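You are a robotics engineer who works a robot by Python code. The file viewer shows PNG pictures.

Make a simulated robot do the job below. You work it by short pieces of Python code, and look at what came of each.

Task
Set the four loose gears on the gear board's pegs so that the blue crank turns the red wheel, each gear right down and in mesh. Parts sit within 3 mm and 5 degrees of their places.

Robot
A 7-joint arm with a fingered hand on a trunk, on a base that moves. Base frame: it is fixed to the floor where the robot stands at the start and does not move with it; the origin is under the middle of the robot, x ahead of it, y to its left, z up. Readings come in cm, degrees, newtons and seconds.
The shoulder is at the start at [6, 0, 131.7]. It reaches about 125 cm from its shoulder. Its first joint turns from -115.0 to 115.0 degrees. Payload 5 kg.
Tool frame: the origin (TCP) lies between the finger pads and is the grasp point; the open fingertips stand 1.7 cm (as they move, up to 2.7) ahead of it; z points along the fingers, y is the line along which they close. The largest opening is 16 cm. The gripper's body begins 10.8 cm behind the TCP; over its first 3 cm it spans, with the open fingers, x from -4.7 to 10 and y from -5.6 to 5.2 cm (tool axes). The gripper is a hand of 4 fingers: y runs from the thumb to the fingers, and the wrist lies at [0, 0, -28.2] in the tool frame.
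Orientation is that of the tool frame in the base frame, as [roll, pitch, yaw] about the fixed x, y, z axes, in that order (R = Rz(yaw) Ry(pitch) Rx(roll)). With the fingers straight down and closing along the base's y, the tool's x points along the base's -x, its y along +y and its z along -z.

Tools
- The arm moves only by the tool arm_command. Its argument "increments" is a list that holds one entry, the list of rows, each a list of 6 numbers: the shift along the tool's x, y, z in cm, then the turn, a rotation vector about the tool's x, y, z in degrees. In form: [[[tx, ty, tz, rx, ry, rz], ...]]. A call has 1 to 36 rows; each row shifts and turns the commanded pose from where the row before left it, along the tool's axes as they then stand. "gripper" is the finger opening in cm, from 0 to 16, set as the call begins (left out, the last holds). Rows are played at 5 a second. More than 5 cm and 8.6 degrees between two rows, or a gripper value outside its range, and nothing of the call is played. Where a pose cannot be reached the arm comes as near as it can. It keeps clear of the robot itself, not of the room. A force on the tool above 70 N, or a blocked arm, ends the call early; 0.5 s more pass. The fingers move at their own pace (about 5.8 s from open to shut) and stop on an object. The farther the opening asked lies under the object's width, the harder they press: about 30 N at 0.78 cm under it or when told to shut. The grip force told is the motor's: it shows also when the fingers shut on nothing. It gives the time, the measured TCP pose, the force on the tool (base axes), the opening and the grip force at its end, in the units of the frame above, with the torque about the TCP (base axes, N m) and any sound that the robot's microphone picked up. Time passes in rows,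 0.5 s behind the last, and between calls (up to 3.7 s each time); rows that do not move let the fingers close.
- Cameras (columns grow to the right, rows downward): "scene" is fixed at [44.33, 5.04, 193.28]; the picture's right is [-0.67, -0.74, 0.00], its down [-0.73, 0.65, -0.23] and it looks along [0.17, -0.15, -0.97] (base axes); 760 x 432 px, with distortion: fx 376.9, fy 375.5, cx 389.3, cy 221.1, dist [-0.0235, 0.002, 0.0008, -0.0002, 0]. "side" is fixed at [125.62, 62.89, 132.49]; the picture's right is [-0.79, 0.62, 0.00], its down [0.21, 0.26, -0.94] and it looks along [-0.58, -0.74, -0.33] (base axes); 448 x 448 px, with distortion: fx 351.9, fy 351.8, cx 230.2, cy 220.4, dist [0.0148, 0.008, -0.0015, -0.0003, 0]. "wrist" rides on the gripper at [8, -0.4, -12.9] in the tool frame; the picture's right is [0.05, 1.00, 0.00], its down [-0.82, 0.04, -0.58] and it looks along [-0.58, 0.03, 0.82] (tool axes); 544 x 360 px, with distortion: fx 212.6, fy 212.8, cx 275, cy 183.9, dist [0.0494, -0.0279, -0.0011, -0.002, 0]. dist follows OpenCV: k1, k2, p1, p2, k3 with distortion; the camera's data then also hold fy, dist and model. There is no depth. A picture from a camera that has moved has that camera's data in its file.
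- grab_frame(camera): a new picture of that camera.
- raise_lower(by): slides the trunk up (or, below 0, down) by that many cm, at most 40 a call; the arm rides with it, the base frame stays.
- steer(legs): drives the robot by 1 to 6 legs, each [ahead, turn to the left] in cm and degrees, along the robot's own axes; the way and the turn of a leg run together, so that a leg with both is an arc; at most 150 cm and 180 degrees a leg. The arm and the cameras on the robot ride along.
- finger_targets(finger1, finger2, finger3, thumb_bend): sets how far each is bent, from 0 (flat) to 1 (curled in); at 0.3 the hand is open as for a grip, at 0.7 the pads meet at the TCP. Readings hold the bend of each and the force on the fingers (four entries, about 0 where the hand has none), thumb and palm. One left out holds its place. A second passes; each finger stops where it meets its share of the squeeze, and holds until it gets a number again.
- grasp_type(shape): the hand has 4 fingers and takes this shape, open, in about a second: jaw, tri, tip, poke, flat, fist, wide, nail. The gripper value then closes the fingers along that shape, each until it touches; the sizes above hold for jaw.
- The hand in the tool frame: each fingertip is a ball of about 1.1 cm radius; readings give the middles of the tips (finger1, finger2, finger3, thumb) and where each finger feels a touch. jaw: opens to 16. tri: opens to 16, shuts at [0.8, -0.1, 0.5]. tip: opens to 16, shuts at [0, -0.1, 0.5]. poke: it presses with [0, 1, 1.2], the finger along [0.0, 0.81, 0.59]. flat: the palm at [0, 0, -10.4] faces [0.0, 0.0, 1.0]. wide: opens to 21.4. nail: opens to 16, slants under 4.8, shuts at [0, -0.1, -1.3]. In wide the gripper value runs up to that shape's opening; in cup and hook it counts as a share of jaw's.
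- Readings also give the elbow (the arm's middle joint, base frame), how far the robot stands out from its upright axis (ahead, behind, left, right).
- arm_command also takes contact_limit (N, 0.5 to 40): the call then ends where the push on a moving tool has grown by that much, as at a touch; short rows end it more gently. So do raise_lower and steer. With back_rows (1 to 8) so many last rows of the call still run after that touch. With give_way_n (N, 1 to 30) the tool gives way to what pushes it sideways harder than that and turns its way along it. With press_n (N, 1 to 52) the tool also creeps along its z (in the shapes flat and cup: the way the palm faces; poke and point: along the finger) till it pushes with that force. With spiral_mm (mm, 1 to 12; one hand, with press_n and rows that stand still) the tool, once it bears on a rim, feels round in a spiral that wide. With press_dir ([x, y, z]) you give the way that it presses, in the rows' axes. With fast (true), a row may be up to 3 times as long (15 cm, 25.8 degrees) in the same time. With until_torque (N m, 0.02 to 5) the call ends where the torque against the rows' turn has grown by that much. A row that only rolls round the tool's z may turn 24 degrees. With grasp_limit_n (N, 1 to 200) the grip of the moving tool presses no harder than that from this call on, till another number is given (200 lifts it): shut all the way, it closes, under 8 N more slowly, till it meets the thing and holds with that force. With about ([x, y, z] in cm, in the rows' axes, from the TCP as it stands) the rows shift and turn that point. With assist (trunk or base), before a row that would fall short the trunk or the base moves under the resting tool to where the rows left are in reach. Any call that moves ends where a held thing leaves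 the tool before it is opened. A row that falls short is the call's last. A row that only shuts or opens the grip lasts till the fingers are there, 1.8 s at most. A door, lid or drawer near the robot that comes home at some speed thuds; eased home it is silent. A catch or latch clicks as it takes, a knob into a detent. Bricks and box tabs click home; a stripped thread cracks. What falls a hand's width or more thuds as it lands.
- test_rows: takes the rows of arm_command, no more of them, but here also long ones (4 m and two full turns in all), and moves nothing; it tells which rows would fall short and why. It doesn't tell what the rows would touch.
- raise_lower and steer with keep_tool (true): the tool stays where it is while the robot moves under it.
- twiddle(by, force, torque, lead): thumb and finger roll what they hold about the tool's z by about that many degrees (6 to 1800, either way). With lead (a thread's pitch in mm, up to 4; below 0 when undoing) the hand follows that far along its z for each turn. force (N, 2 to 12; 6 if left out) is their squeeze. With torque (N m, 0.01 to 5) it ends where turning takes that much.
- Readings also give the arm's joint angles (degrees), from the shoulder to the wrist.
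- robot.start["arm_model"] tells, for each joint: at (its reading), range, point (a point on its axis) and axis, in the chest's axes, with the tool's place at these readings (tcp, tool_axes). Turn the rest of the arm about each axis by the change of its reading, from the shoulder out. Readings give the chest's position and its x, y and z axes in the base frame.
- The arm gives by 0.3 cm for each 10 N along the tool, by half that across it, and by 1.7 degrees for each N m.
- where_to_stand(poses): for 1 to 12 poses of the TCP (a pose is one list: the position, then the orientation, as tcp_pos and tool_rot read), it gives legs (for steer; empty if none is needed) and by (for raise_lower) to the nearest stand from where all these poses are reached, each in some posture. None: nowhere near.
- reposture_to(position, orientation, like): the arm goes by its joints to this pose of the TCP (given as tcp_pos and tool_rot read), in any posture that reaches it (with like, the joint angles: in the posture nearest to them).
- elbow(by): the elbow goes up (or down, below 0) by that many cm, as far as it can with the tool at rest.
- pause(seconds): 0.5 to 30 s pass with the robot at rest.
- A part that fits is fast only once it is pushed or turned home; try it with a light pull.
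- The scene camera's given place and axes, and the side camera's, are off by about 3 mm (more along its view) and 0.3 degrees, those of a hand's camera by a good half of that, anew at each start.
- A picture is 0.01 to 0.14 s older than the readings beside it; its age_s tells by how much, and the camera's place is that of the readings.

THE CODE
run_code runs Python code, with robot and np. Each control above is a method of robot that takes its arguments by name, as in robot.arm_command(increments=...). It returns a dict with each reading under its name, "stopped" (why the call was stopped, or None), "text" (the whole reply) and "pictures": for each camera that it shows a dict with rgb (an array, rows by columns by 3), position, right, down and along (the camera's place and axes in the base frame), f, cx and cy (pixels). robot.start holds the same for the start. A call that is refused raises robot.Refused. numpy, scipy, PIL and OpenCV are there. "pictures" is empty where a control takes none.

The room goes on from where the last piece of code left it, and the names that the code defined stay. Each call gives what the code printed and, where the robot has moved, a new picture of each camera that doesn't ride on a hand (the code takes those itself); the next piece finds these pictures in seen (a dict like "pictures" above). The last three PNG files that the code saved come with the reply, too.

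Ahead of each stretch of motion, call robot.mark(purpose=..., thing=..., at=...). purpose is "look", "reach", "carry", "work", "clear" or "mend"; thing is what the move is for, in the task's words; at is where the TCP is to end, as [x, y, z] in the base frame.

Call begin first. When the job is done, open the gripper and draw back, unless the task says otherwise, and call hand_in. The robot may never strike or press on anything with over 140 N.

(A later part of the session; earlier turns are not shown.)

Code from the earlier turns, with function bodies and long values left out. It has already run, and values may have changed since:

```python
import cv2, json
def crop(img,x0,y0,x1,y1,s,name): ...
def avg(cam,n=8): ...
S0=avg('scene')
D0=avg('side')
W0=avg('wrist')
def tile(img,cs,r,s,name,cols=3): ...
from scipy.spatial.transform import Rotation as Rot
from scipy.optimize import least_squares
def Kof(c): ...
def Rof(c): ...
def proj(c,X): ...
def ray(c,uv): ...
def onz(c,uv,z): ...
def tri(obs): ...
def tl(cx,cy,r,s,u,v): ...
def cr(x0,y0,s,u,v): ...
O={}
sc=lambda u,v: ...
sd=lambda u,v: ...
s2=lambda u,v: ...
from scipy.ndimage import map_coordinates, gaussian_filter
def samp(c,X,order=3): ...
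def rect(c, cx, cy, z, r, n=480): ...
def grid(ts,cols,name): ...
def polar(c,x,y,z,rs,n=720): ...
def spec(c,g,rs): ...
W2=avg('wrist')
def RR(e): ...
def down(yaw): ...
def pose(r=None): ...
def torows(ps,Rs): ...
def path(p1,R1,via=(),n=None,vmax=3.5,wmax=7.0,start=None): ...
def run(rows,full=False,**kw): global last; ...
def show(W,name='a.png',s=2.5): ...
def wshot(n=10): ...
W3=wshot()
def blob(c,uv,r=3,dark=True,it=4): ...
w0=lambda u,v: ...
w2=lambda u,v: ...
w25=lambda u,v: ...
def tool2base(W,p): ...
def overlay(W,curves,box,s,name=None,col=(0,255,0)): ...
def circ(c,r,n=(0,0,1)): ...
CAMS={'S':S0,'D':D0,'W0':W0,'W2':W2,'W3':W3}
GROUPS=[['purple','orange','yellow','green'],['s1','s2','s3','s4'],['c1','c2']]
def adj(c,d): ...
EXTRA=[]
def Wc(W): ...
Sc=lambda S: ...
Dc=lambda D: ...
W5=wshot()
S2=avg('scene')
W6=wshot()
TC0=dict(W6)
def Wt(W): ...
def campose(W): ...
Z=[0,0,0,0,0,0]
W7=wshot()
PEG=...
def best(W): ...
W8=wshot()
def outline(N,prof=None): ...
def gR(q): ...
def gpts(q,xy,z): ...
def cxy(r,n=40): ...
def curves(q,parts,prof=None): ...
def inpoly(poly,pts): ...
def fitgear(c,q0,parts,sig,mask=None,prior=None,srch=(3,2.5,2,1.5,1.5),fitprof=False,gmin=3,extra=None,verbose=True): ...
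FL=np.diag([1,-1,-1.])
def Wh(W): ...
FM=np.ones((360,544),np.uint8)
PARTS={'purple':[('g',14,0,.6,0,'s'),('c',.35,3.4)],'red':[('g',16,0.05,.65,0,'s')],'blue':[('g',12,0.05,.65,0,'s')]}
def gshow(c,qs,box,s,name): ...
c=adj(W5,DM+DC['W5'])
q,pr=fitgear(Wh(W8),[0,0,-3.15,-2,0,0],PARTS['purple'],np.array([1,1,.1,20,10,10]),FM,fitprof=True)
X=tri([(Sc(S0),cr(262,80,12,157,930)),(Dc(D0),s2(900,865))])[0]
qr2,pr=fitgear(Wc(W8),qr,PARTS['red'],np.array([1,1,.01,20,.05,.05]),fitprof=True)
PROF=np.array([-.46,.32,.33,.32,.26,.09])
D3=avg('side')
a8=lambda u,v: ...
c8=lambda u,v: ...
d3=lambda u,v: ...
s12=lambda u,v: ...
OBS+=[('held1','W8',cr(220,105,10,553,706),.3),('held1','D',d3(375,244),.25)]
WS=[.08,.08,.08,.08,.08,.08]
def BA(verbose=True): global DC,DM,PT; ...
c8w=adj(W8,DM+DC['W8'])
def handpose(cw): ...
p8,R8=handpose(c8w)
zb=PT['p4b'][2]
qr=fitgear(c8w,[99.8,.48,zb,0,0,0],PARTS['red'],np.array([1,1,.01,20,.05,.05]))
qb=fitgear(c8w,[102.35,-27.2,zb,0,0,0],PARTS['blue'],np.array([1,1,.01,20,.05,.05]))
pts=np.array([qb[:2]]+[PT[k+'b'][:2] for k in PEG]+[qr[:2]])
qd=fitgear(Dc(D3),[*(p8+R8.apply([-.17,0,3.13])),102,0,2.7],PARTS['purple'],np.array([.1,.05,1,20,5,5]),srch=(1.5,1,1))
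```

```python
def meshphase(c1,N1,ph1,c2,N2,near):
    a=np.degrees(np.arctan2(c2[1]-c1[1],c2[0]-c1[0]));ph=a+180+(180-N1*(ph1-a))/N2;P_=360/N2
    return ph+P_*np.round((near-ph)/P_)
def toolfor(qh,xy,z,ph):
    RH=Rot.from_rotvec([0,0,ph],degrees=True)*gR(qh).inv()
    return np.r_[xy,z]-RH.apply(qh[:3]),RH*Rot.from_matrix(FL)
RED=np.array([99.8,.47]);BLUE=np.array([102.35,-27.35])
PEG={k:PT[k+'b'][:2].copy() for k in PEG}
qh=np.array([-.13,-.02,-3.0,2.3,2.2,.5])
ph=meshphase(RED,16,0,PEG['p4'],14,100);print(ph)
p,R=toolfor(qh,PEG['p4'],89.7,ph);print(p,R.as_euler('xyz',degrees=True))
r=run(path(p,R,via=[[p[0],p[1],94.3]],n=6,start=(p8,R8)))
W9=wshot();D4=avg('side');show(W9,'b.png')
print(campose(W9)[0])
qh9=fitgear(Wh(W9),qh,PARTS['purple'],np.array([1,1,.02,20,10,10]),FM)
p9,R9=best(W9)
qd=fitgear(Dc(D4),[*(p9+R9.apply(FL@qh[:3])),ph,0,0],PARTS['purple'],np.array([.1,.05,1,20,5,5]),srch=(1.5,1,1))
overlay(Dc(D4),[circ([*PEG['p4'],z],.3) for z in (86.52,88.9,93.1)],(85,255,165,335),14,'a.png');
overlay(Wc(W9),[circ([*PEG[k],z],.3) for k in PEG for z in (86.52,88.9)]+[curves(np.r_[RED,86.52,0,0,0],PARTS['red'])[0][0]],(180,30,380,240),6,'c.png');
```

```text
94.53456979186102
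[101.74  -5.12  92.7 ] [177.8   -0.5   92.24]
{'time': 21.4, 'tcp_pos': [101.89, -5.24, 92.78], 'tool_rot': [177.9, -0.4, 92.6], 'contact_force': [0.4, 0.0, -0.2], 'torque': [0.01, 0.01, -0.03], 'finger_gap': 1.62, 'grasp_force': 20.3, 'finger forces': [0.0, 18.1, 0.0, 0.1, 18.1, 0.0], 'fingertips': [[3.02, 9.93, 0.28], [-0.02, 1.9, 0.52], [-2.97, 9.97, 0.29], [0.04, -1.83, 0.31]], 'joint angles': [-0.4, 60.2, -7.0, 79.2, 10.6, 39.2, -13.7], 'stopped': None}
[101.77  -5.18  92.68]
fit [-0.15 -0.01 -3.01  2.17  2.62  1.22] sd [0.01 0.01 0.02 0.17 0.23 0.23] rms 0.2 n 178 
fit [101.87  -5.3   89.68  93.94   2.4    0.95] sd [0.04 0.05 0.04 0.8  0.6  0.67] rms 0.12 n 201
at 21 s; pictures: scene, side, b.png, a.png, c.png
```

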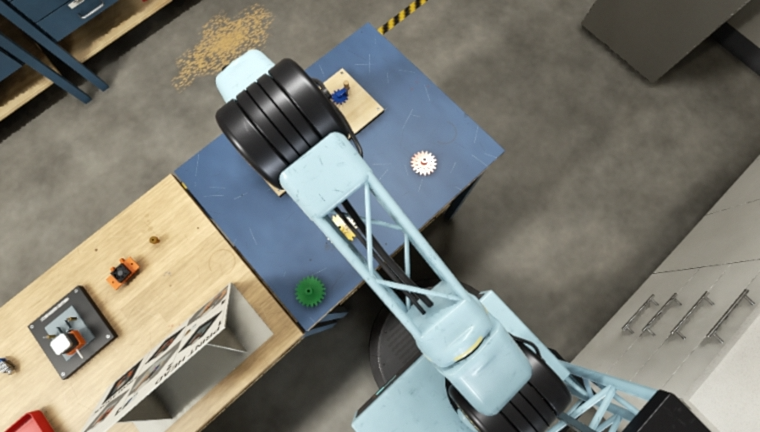

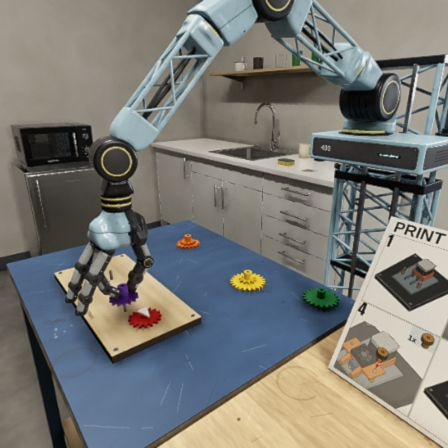

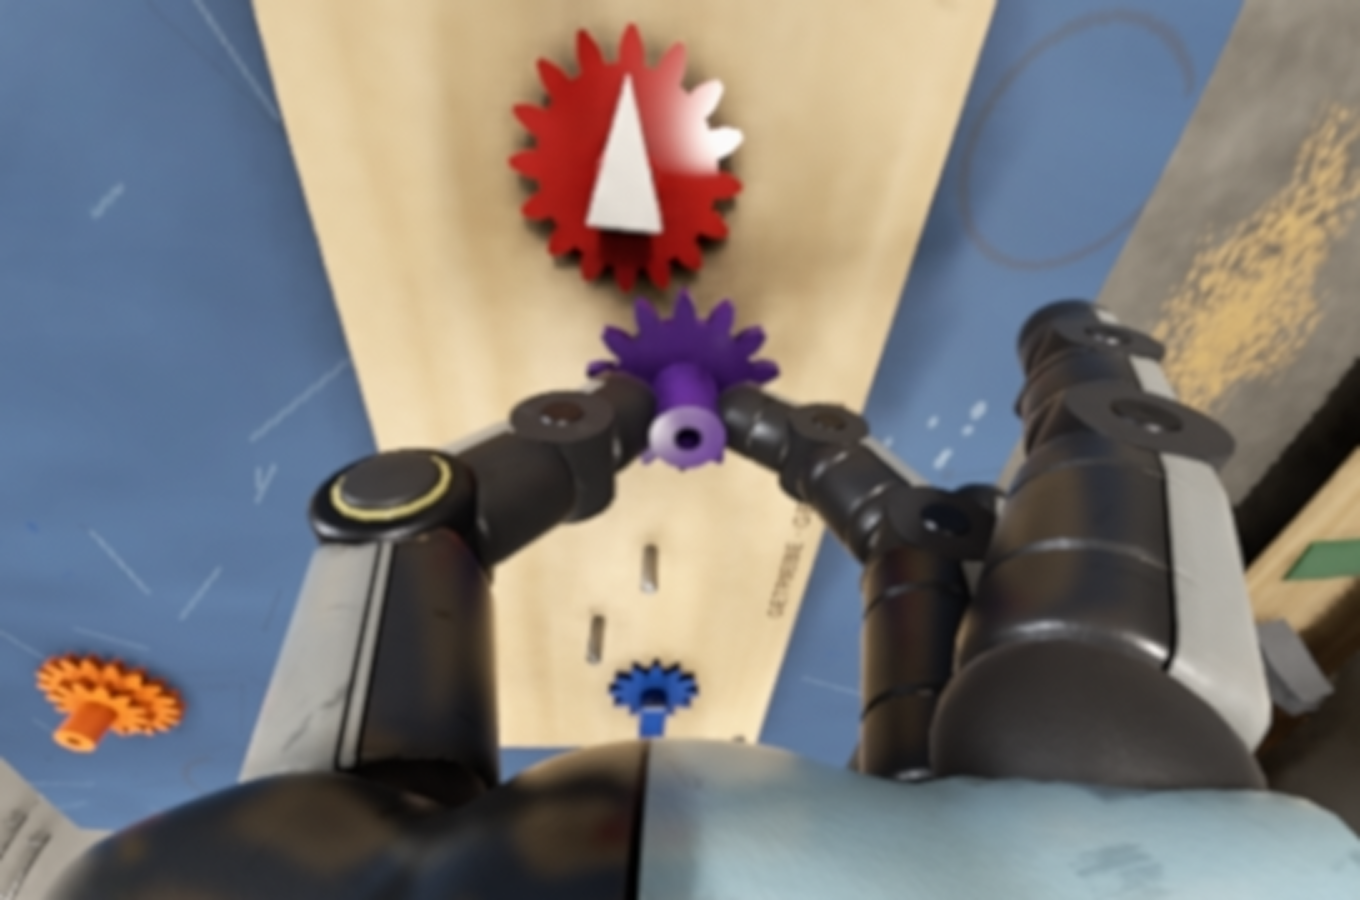

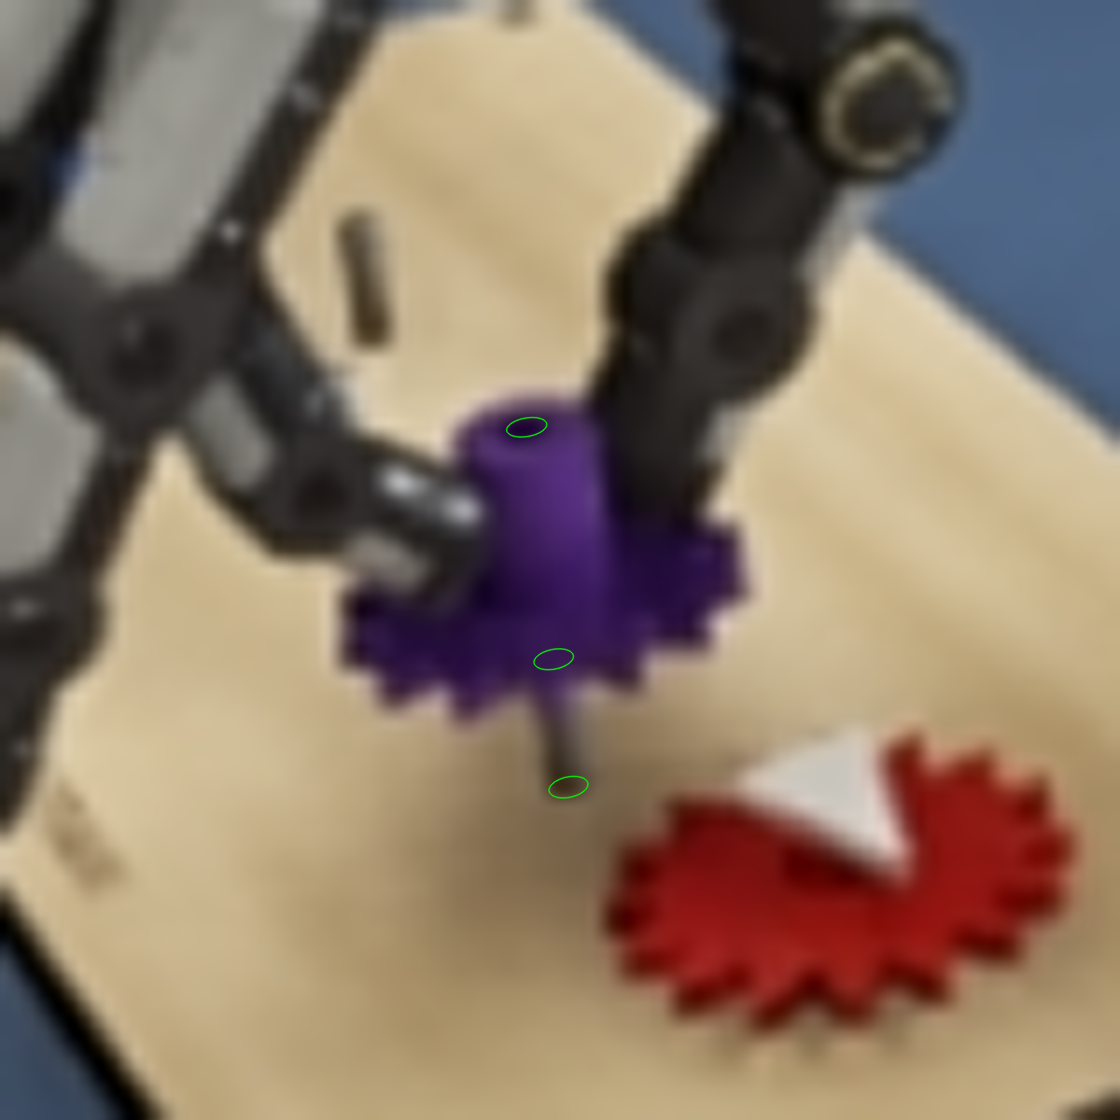

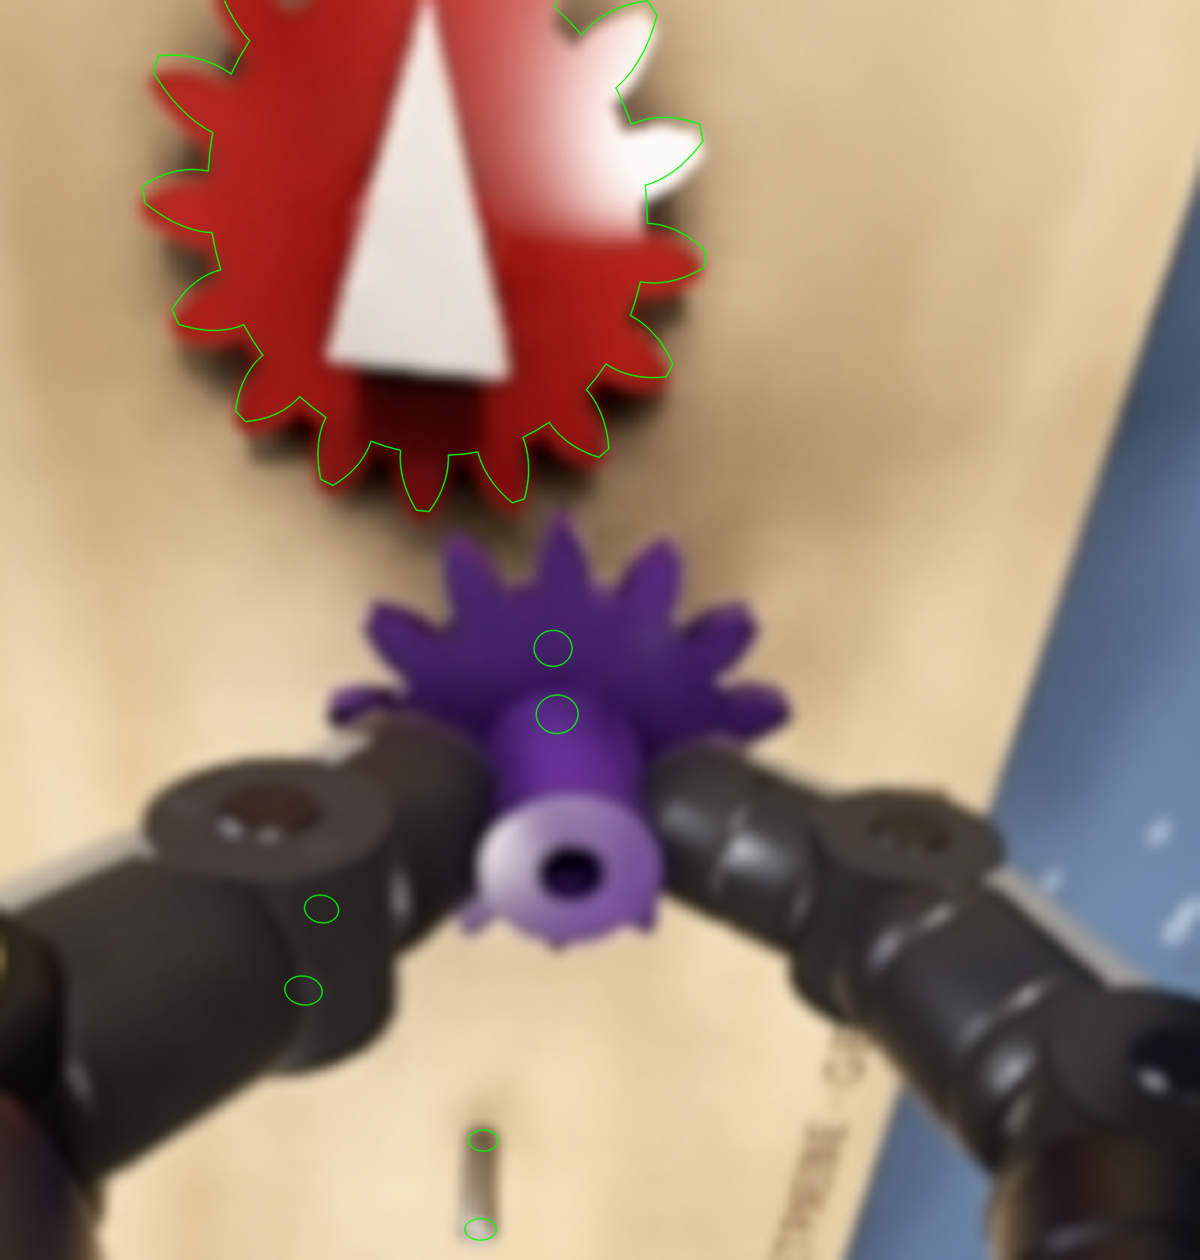

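```python
def drows(steps,R=None,dxy=(0,0),nxy=2):
    R=R or pose()[1];out=[]
    for i,s in enumerate(steps):
        d=np.array([dxy[0]/nxy,dxy[1]/nxy,-s]) if i<nxy else np.array([0,0,-s])
        out.append([float(v) for v in R.inv().apply(d)]+[0,0,0])
    return out
r=run(drows([.25,.2,.2,.2,.25,.35,.4,.4,.3,.2,.2,.15,.15,.15,.1],R9),full=True,contact_limit=4)
W10=wshot();D5=avg('side');print(campose(W10)[0])
crop(W10['rgb'],190,20,360,210,6,'a.png');crop(D5['rgb'],85,255,175,345,12,'b.png')
```

```text
time: 24.9
tcp_pos: [101.71, -5.19, 89.67]
tool_rot: [177.9, -0.4, 92.6]
contact_force: [-0.1, 0.5, 2.5]
torque: [0.0, -0.03, -0.01]
finger_gap: 1.65
grasp_force: 19.9
shape: tip
bend: [0.23, 0.66, 0.23, 0.66]
finger forces: [0.0, 19.4, 0.0, 0.0, 19.5, 0.0]
fingertips: [[3.02, 9.93, 0.28], [-0.02, 1.9, 0.52], [-2.97, 9.97, 0.29], [0.04, -1.83, 0.31]]
touch: [-, [-0.03, 1.14, 0.52], -, [-0.03, -0.88, 0.43]]
joint angles: [-0.1, 62.9, -6.6, 78.3, 10.7, 37.4, -13.8]
elbow: [68.33, -0.39, 150.65]
joints allow a turn about the tool's z of: [220.0, -200.0]
trunk travel left (down, up): [-67.2, 31.8]
robot x, y, heading: [16.35, 0.2, 0.2]
stands out: [97.1, 31.0, 35.0, 35.0]
chest position: [16.1, 0.0, 131.63]
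chest axes: [[1.0, 0.0, -0.0001], [0.0, 1.0, -0.0001], [0.0001, 0.0001, 1.0]]
stopped in row 15: the force on the tool changed by as much as was asked; the commanded pose now lies on the row's line, as far along as the tool got
[101.72  -5.13  89.55]
at 25 s; pictures: scene, side, a.png, b.png
```

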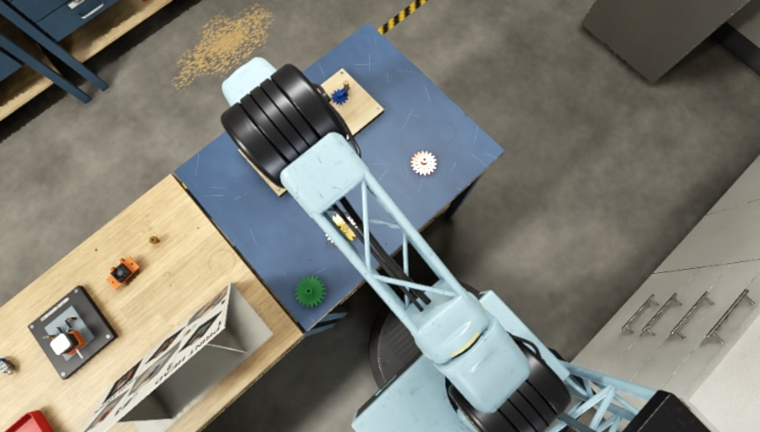

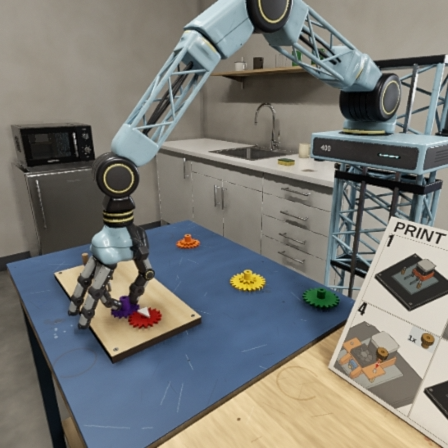

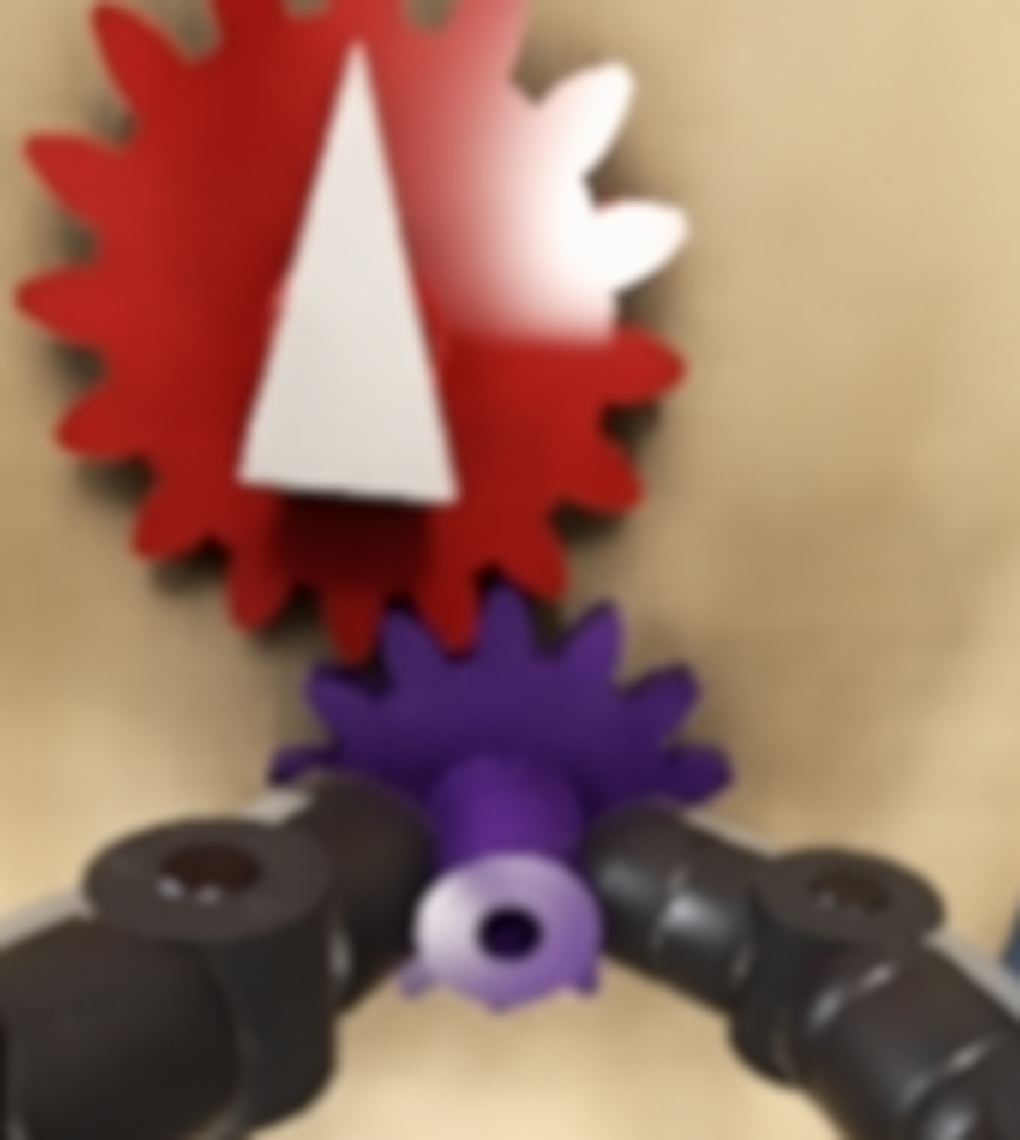

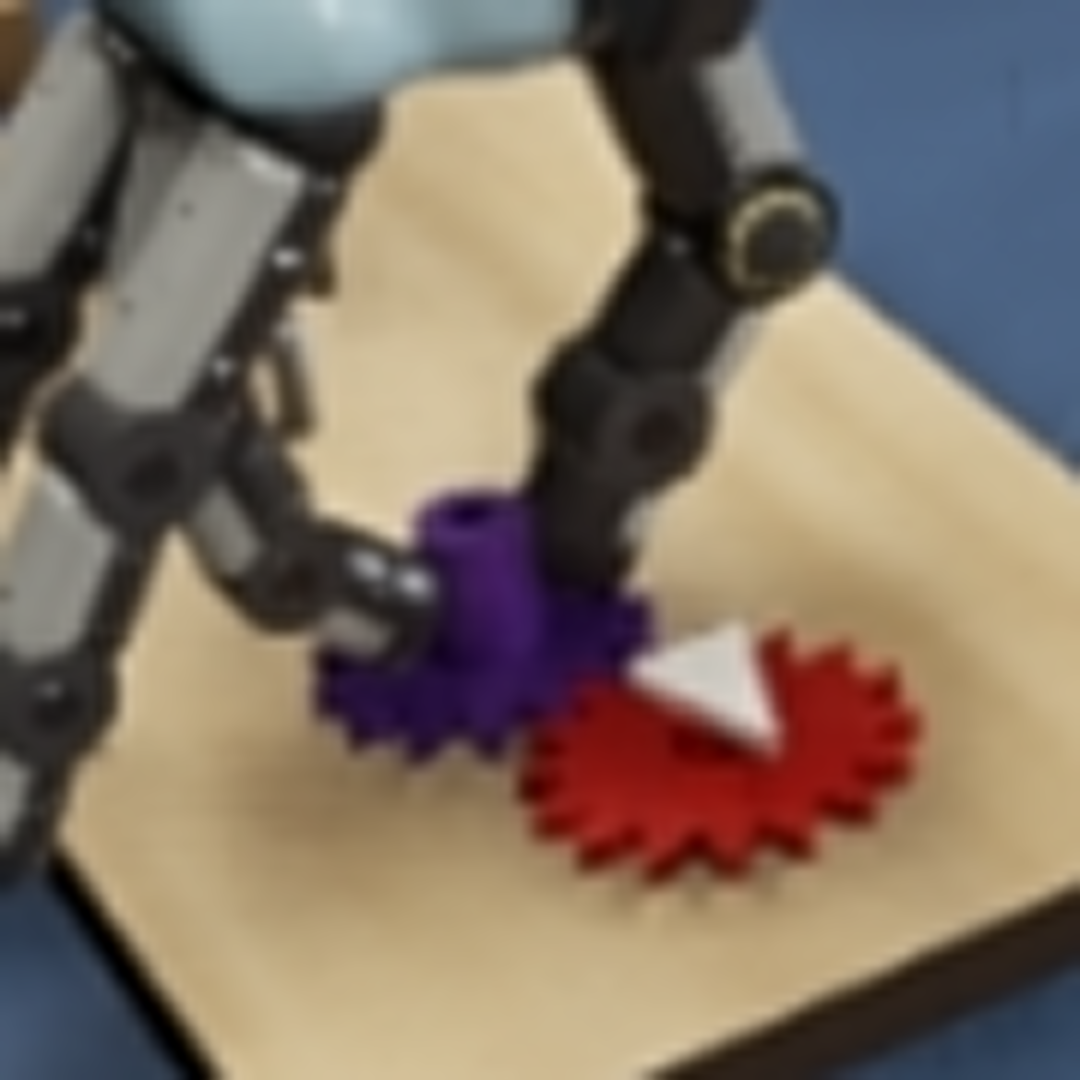

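```python
p10,R10=best(W10)
robot.mark(purpose='clear',thing='purple gear',at=[float(p10[0]),float(p10[1]),93.])
r=run([Z,Z],gripper=4.4)
R=down(100);h=PT['yellow'];p=h-R.apply([0,0,0]);p[2]=92.5
robot.mark(purpose='reach',thing='yellow gear',at=[float(h[0]),float(h[1]),88.1])
r=run(path(p,R,via=[[p10[0],p10[1],99],[p10[0]-3,p10[1],97],[p[0]+2,p[1],98]],n=15,start=(p10,R10)))
W11=wshot();S3=avg('scene');D6=avg('side');show(W11,'b.png')
crop(W11['rgb'],205,65,340,195,9,'a.png');crop(D6['rgb'],85,255,175,345,12,'c.png')
```

```text
{'time': 26.5, 'tcp_pos': [101.67, -5.22, 89.62], 'tool_rot': [177.9, -0.4, 92.1], 'contact_force': [-0.2, -0.4, 0.8], 'torque': [0.02, 0.01, -0.03], 'finger_gap': 4.49, 'grasp_force': 0.0, 'finger forces': [0.1, 0.0, 0.0, 0.1, 0.0, 0.2], 'fingertips': [[3.02, 12.46, -1.43], [0.02, 3.39, 0.66], [-2.97, 12.34, -1.4], [-0.01, -3.49, 0.48]], 'joint angles': [-0.1, 62.9, -6.7, 78.4, 10.8, 37.3, -13.4], 'stopped': None}
{'time': 30.0, 'tcp_pos': [70.06, 0.13, 92.56], 'tool_rot': [179.6, 0.2, 99.3], 'contact_force': [-0.1, -0.7, -0.2], 'torque': [0.07, -0.01, 0.03], 'finger_gap': 4.48, 'grasp_force': 0.0, 'finger forces': [0.1, 0.1, 0.1, 0.0, 0.0, 0.1], 'fingertips': [[3.0, 12.37, -1.48], [0.02, 3.39, 0.66], [-2.98, 12.42, -1.44], [-0.01, -3.49, 0.48]], 'joint angles': [-2.0, 42.5, -1.9, 129.5, 8.7, 7.8, -17.5], 'stopped': None}
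at 30 s; pictures: scene, side, b.png, a.png, c.png
```

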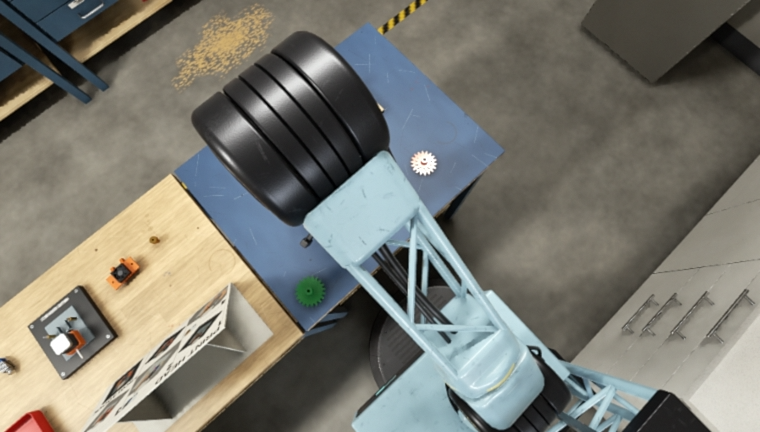

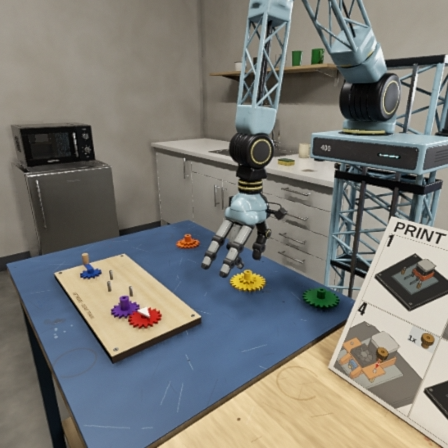

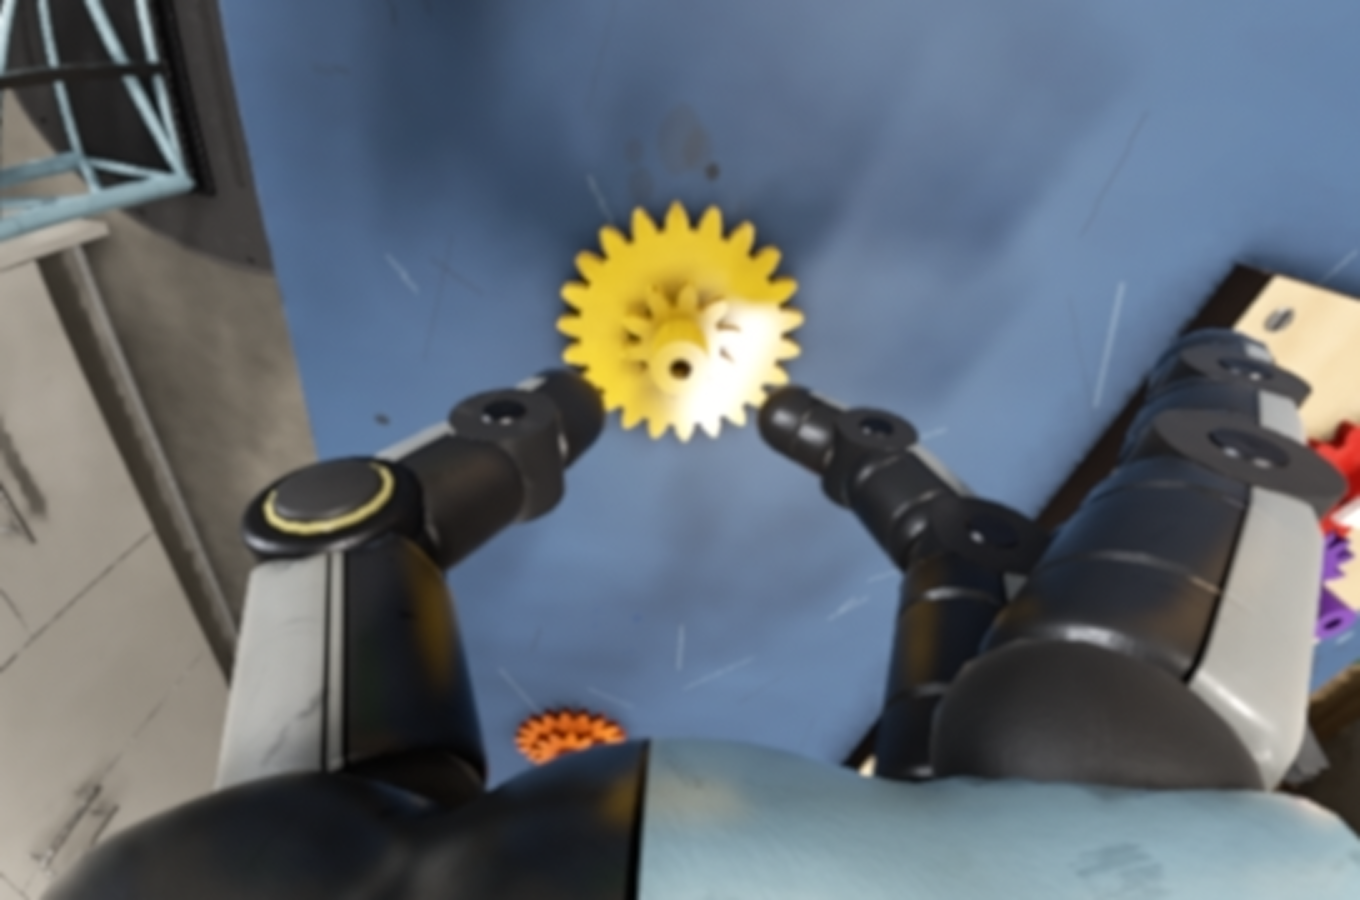

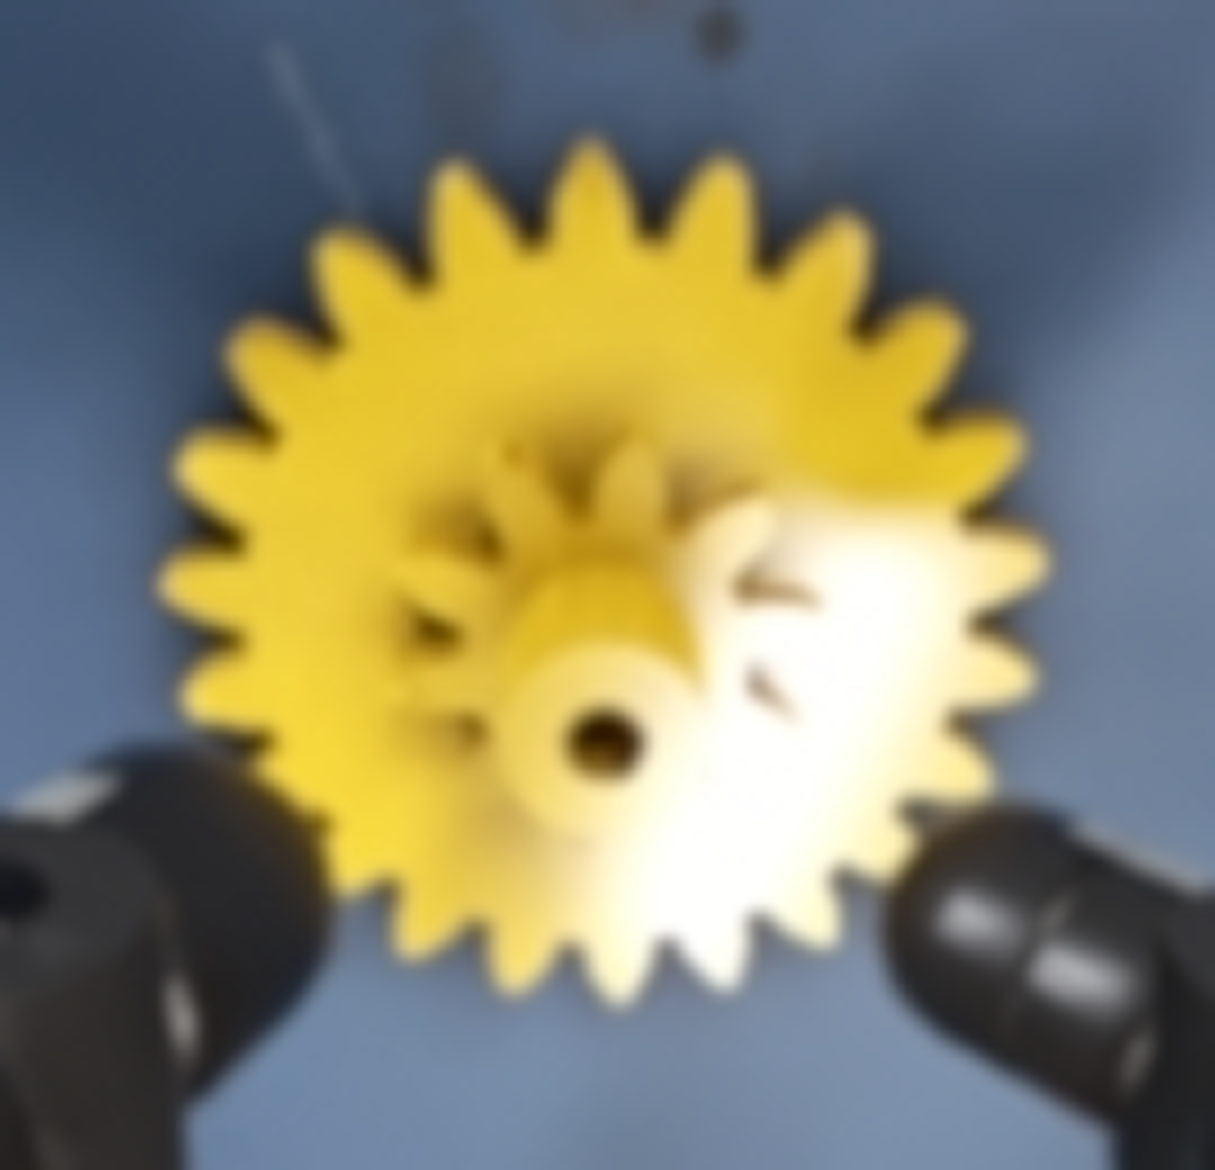

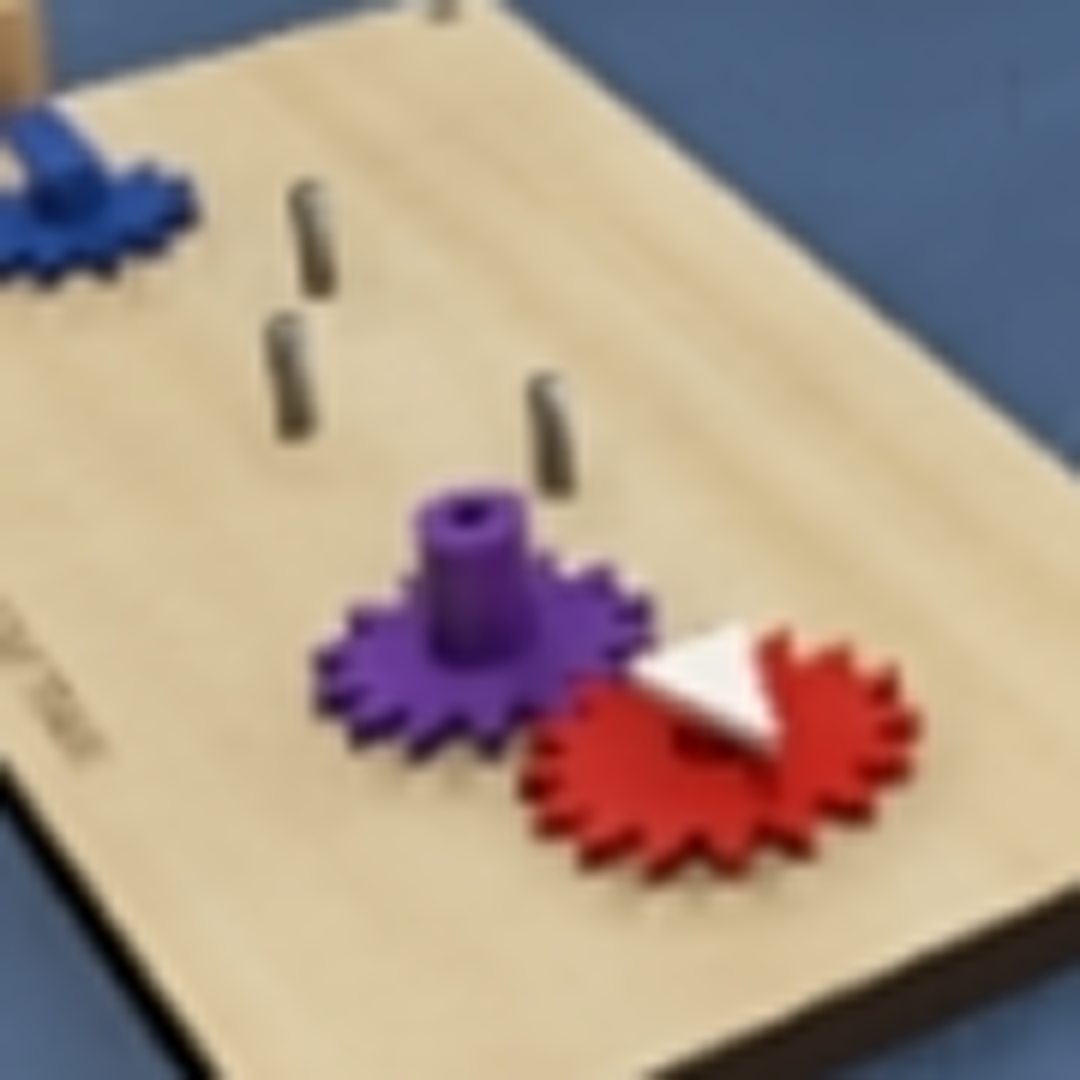

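```python
PARTS['yellow']=[('g',22,0,.6,0,'s'),('c',.35,3.4)]
YU=[('g',9,.7,1.3,None,'t')]
FO=np.ones((360,544),np.uint8);FO[143:,:246]=0;FO[150:,299:]=0
p11,R11=campose(W11);print(p11,R11.as_euler('xyz',degrees=True))
qy=fitgear(Wc(W11),[*PT['yellow'][:2],84.75,103,0,0,-12],PARTS['yellow']+YU,np.array([1,1,.01,20,1,1,20]),FO)
gshow(Wc(W11),[(qy,PARTS['yellow']+YU)],(205,65,340,195),9,'a.png')
h=onz(Wc(W11),cr(205,65,9,604,742),88.2);print(h)
R=down(100);p=h-R.apply([0,0.03,0]);p[2]=88.1
p11[2]=(p11[2]+W11['tcp'][2])/2
r=run(path(p,R,n=6,start=(p11,R11)),gripper=3.4)
W12=wshot();p12,R12=campose(W12);print(p12)
q=fitgear(Wh(W12),[0,0,-3.35,qy[3]-100,0,0,qy[6]],PARTS['yellow']+YU,np.array([1,1,.1,20,1,1,20]),FO)
gshow(Wh(W12),[(q,PARTS['yellow']+YU)],(195,75,355,205),8,'b.png');
```

```text
[69.97  0.26 92.36] [179.6    0.12  99.56]
fit [ 69.95   0.11  84.98 104.09  -0.38  -0.35 -20.2 ] sd [0.   0.01 0.02 0.06 0.18 0.18 0.34] rms 0.4 n 517 
[69.93  0.14 88.2 ]
{'time': 31.6, 'tcp_pos': [69.89, 0.18, 87.92], 'tool_rot': [180.0, -0.2, 99.9], 'contact_force': [0.5, 0.3, 1.7], 'torque': [0.0, 0.0, -0.02], 'finger_gap': 3.28, 'grasp_force': 0.2, 'finger forces': [0.0, 0.4, 0.0, 0.1, 0.0, 0.0], 'fingertips': [[2.98, 12.5, -1.56], [-0.01, 2.69, 0.59], [-2.9, 12.48, -1.47], [-0.07, -2.93, 0.44]], 'joint angles': [-0.4, 48.2, -0.5, 127.7, 8.3, 4.2, -18.1], 'stopped': None}
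[69.94  0.04 87.81]
fit [ -0.07  -0.03  -2.86   4.04   0.83   0.81 -14.11] sd [0.01 0.   0.01 0.06 0.16 0.14 0.28] rms 0.36 n 375
at 32 s; pictures: scene, side, a.png, b.png
```

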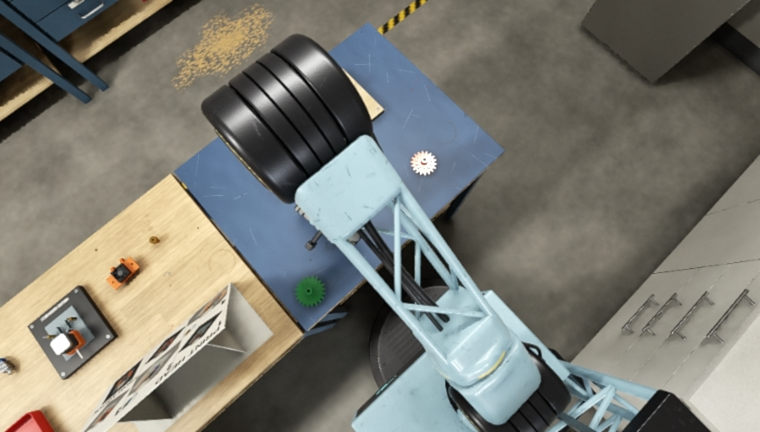

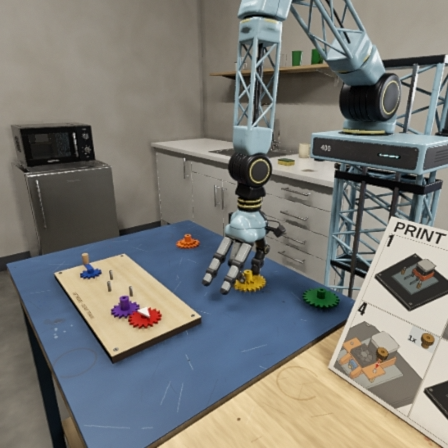

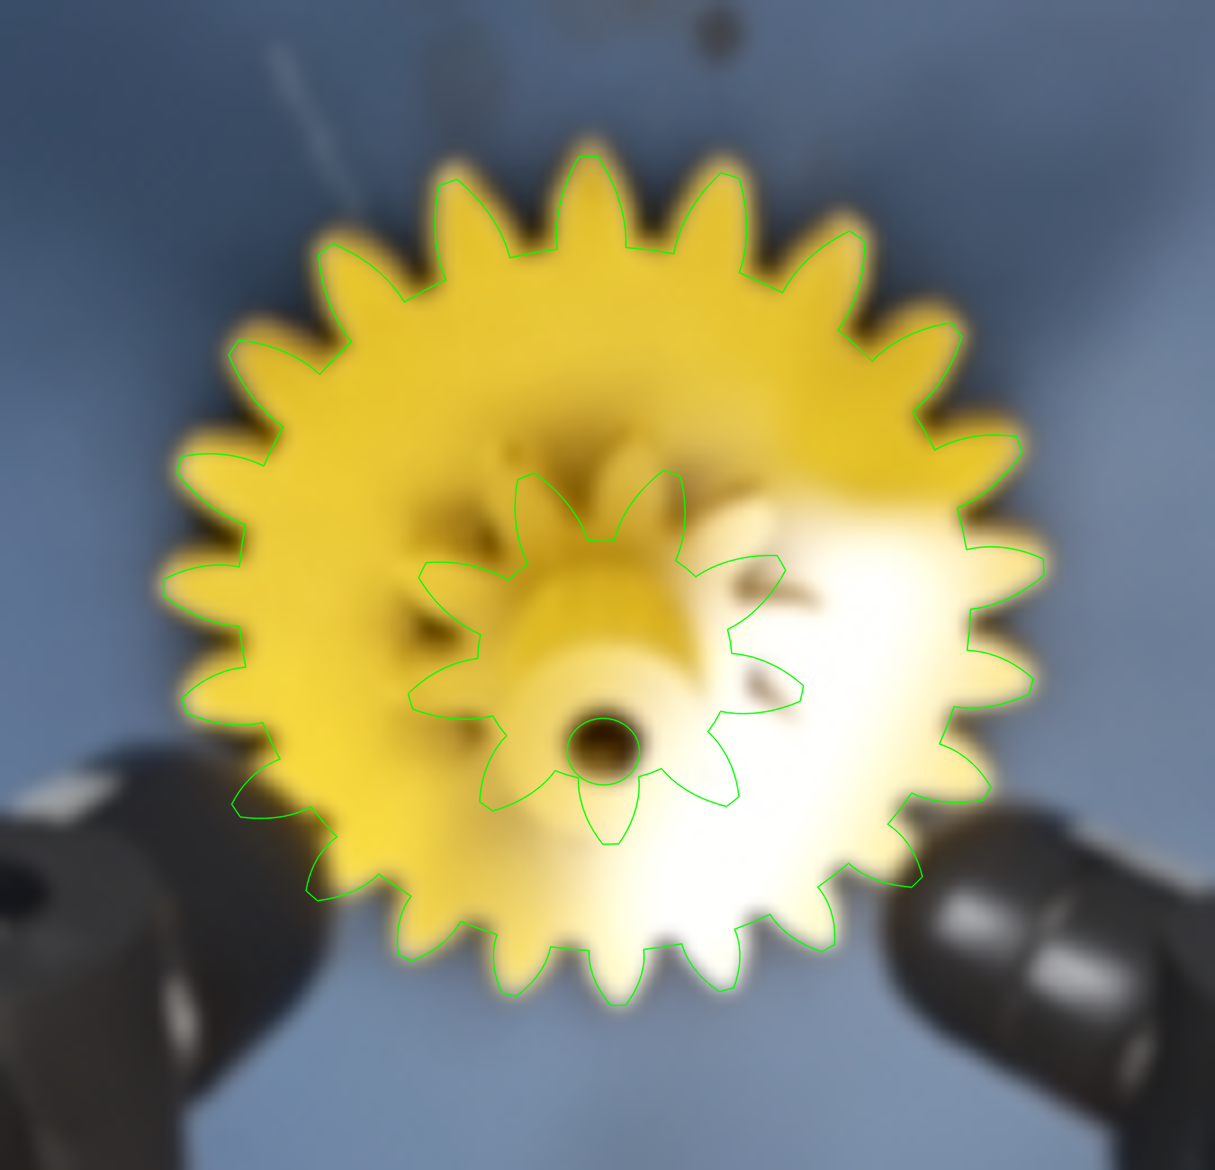

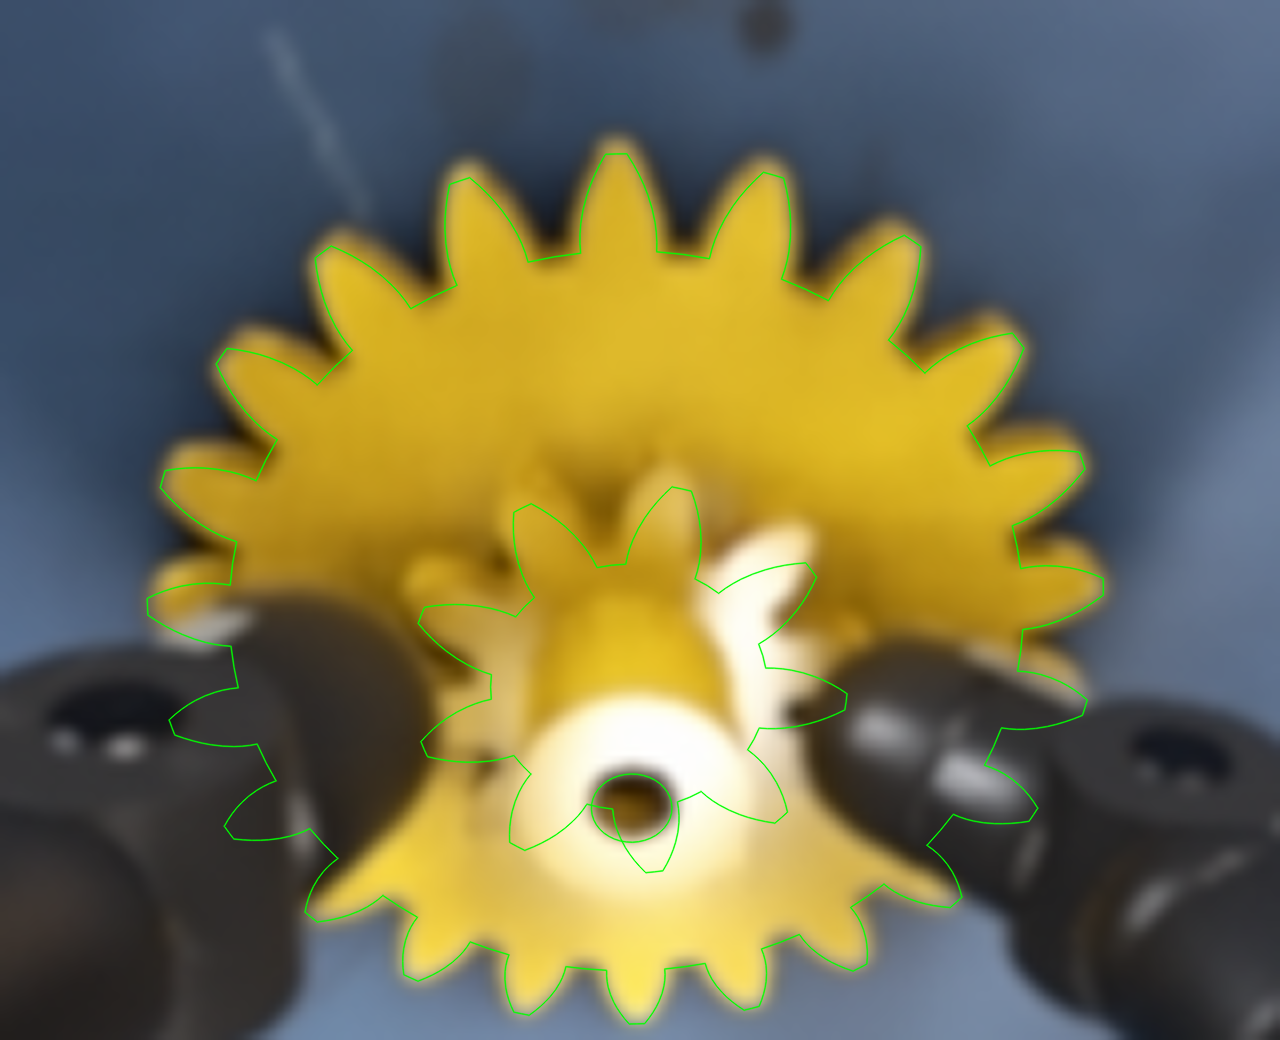

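```python
YU=[('g',10,.7,1.3,None,'t')]
q=fitgear(Wh(W12),[-.07,-.03,-2.9,4,0,0,-11],PARTS['yellow']+YU,np.array([1,1,.1,20,1,1,20]),FO)
qy=fitgear(Wc(W11),[*qy[:6],-11],PARTS['yellow']+YU,np.array([1,1,.01,20,1,1,20]),FO)
gshow(Wc(W11),[(qy,PARTS['yellow']+YU)],(205,65,340,195),9,'a.png')
r=run([[0,0,-.22,0,0,0]])
r=run([Z,Z],full=True,gripper=0,grasp_limit_n=20)
W13=wshot()
q13=fitgear(Wh(W13),q-[0,0,.2,0,0,0,0],PARTS['yellow']+YU,np.array([1,1,.1,20,10,10,20]),FM)
gshow(Wh(W13),[(q13,PARTS['yellow']+YU)],(195,75,355,205),8,'b.png');
# the orange gear, from pictures already taken
grid([rect(c,*PT['orange'][:2],86.1,4.6,560) for c in (adj(W2,DM+DC['W2']),Wc(W9),adj(W0,DM+DC['W0']),Sc(S2))],2,'c.png')
```

```text
fit [-0.06 -0.04 -2.84  4.03  1.06  0.84 -9.58] sd [0.01 0.   0.01 0.05 0.15 0.13 0.13] rms 0.31 n 467 
fit [ 69.95   0.12  84.99 104.05  -0.99  -0.25  -9.92] sd [0.   0.01 0.01 0.06 0.16 0.16 0.17] rms 0.28 n 581 
{'time': 32.2, 'tcp_pos': [70.0, 0.1, 88.16], 'tool_rot': [180.0, -0.2, 99.9], 'contact_force': [0.3, -0.2, 0.1], 'torque': [0.03, 0.01, 0.02], 'finger_gap': 3.35, 'grasp_force': 0.1, 'finger forces': [0.0, 0.1, 0.0, 0.0, 0.0, 0.0], 'fingertips': [[2.98, 12.5, -1.56], [0.01, 2.76, 0.69], [-2.9, 12.48, -1.47], [-0.07, -2.93, 0.44]], 'joint angles': [-0.4, 47.9, -0.5, 127.8, 8.3, 4.4, -18.1], 'stopped': None}
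time: 33.8
tcp_pos: [70.04, 0.11, 88.18]
tool_rot: [179.9, -0.2, 99.9]
contact_force: [0.1, 0.7, 0.1]
mean force: [0.1, 0.01, -0.02]
torque: [-0.01, -0.01, 0.0]
finger_gap: 2.04
grasp_force: 19.8
shape: tip
bend: [0.16, 0.64, 0.16, 0.64]
finger forces: [0.0, 16.7, 0.1, 0.1, 16.7, 0.1]
fingertips: [[3.02, 10.62, 0.02], [0.03, 2.22, 0.68], [-3.02, 10.56, 0.07], [-0.03, -2.28, 0.31]]
touch: [-, [0.37, 2.06, 1.93], -, [-0.53, -2.3, 1.5]]
joint angles: [-0.5, 47.9, -0.5, 127.7, 8.3, 4.4, -18.0]
elbow: [61.78, 0.3, 162.09]
joints allow a turn about the tool's z of: [250.0, -230.0]
trunk travel left (down, up): [-67.2, 31.8]
robot x, y, heading: [16.35, 0.2, 0.2]
stands out: [66.3, 31.0, 35.0, 35.0]
chest position: [16.1, 0.0, 131.64]
chest axes: [[1.0, 0.0, -0.0001], [0.0, 1.0, -0.0001], [0.0001, 0.0001, 1.0]]
fit [ -0.05   0.09  -3.     2.71   7.04   0.19 -15.91] sd [0.02 0.01 0.04 0.1  0.36 0.25 0.37] rms 0.37 n 191
at 34 s; pictures: scene, side, a.png, b.png, c.png
```

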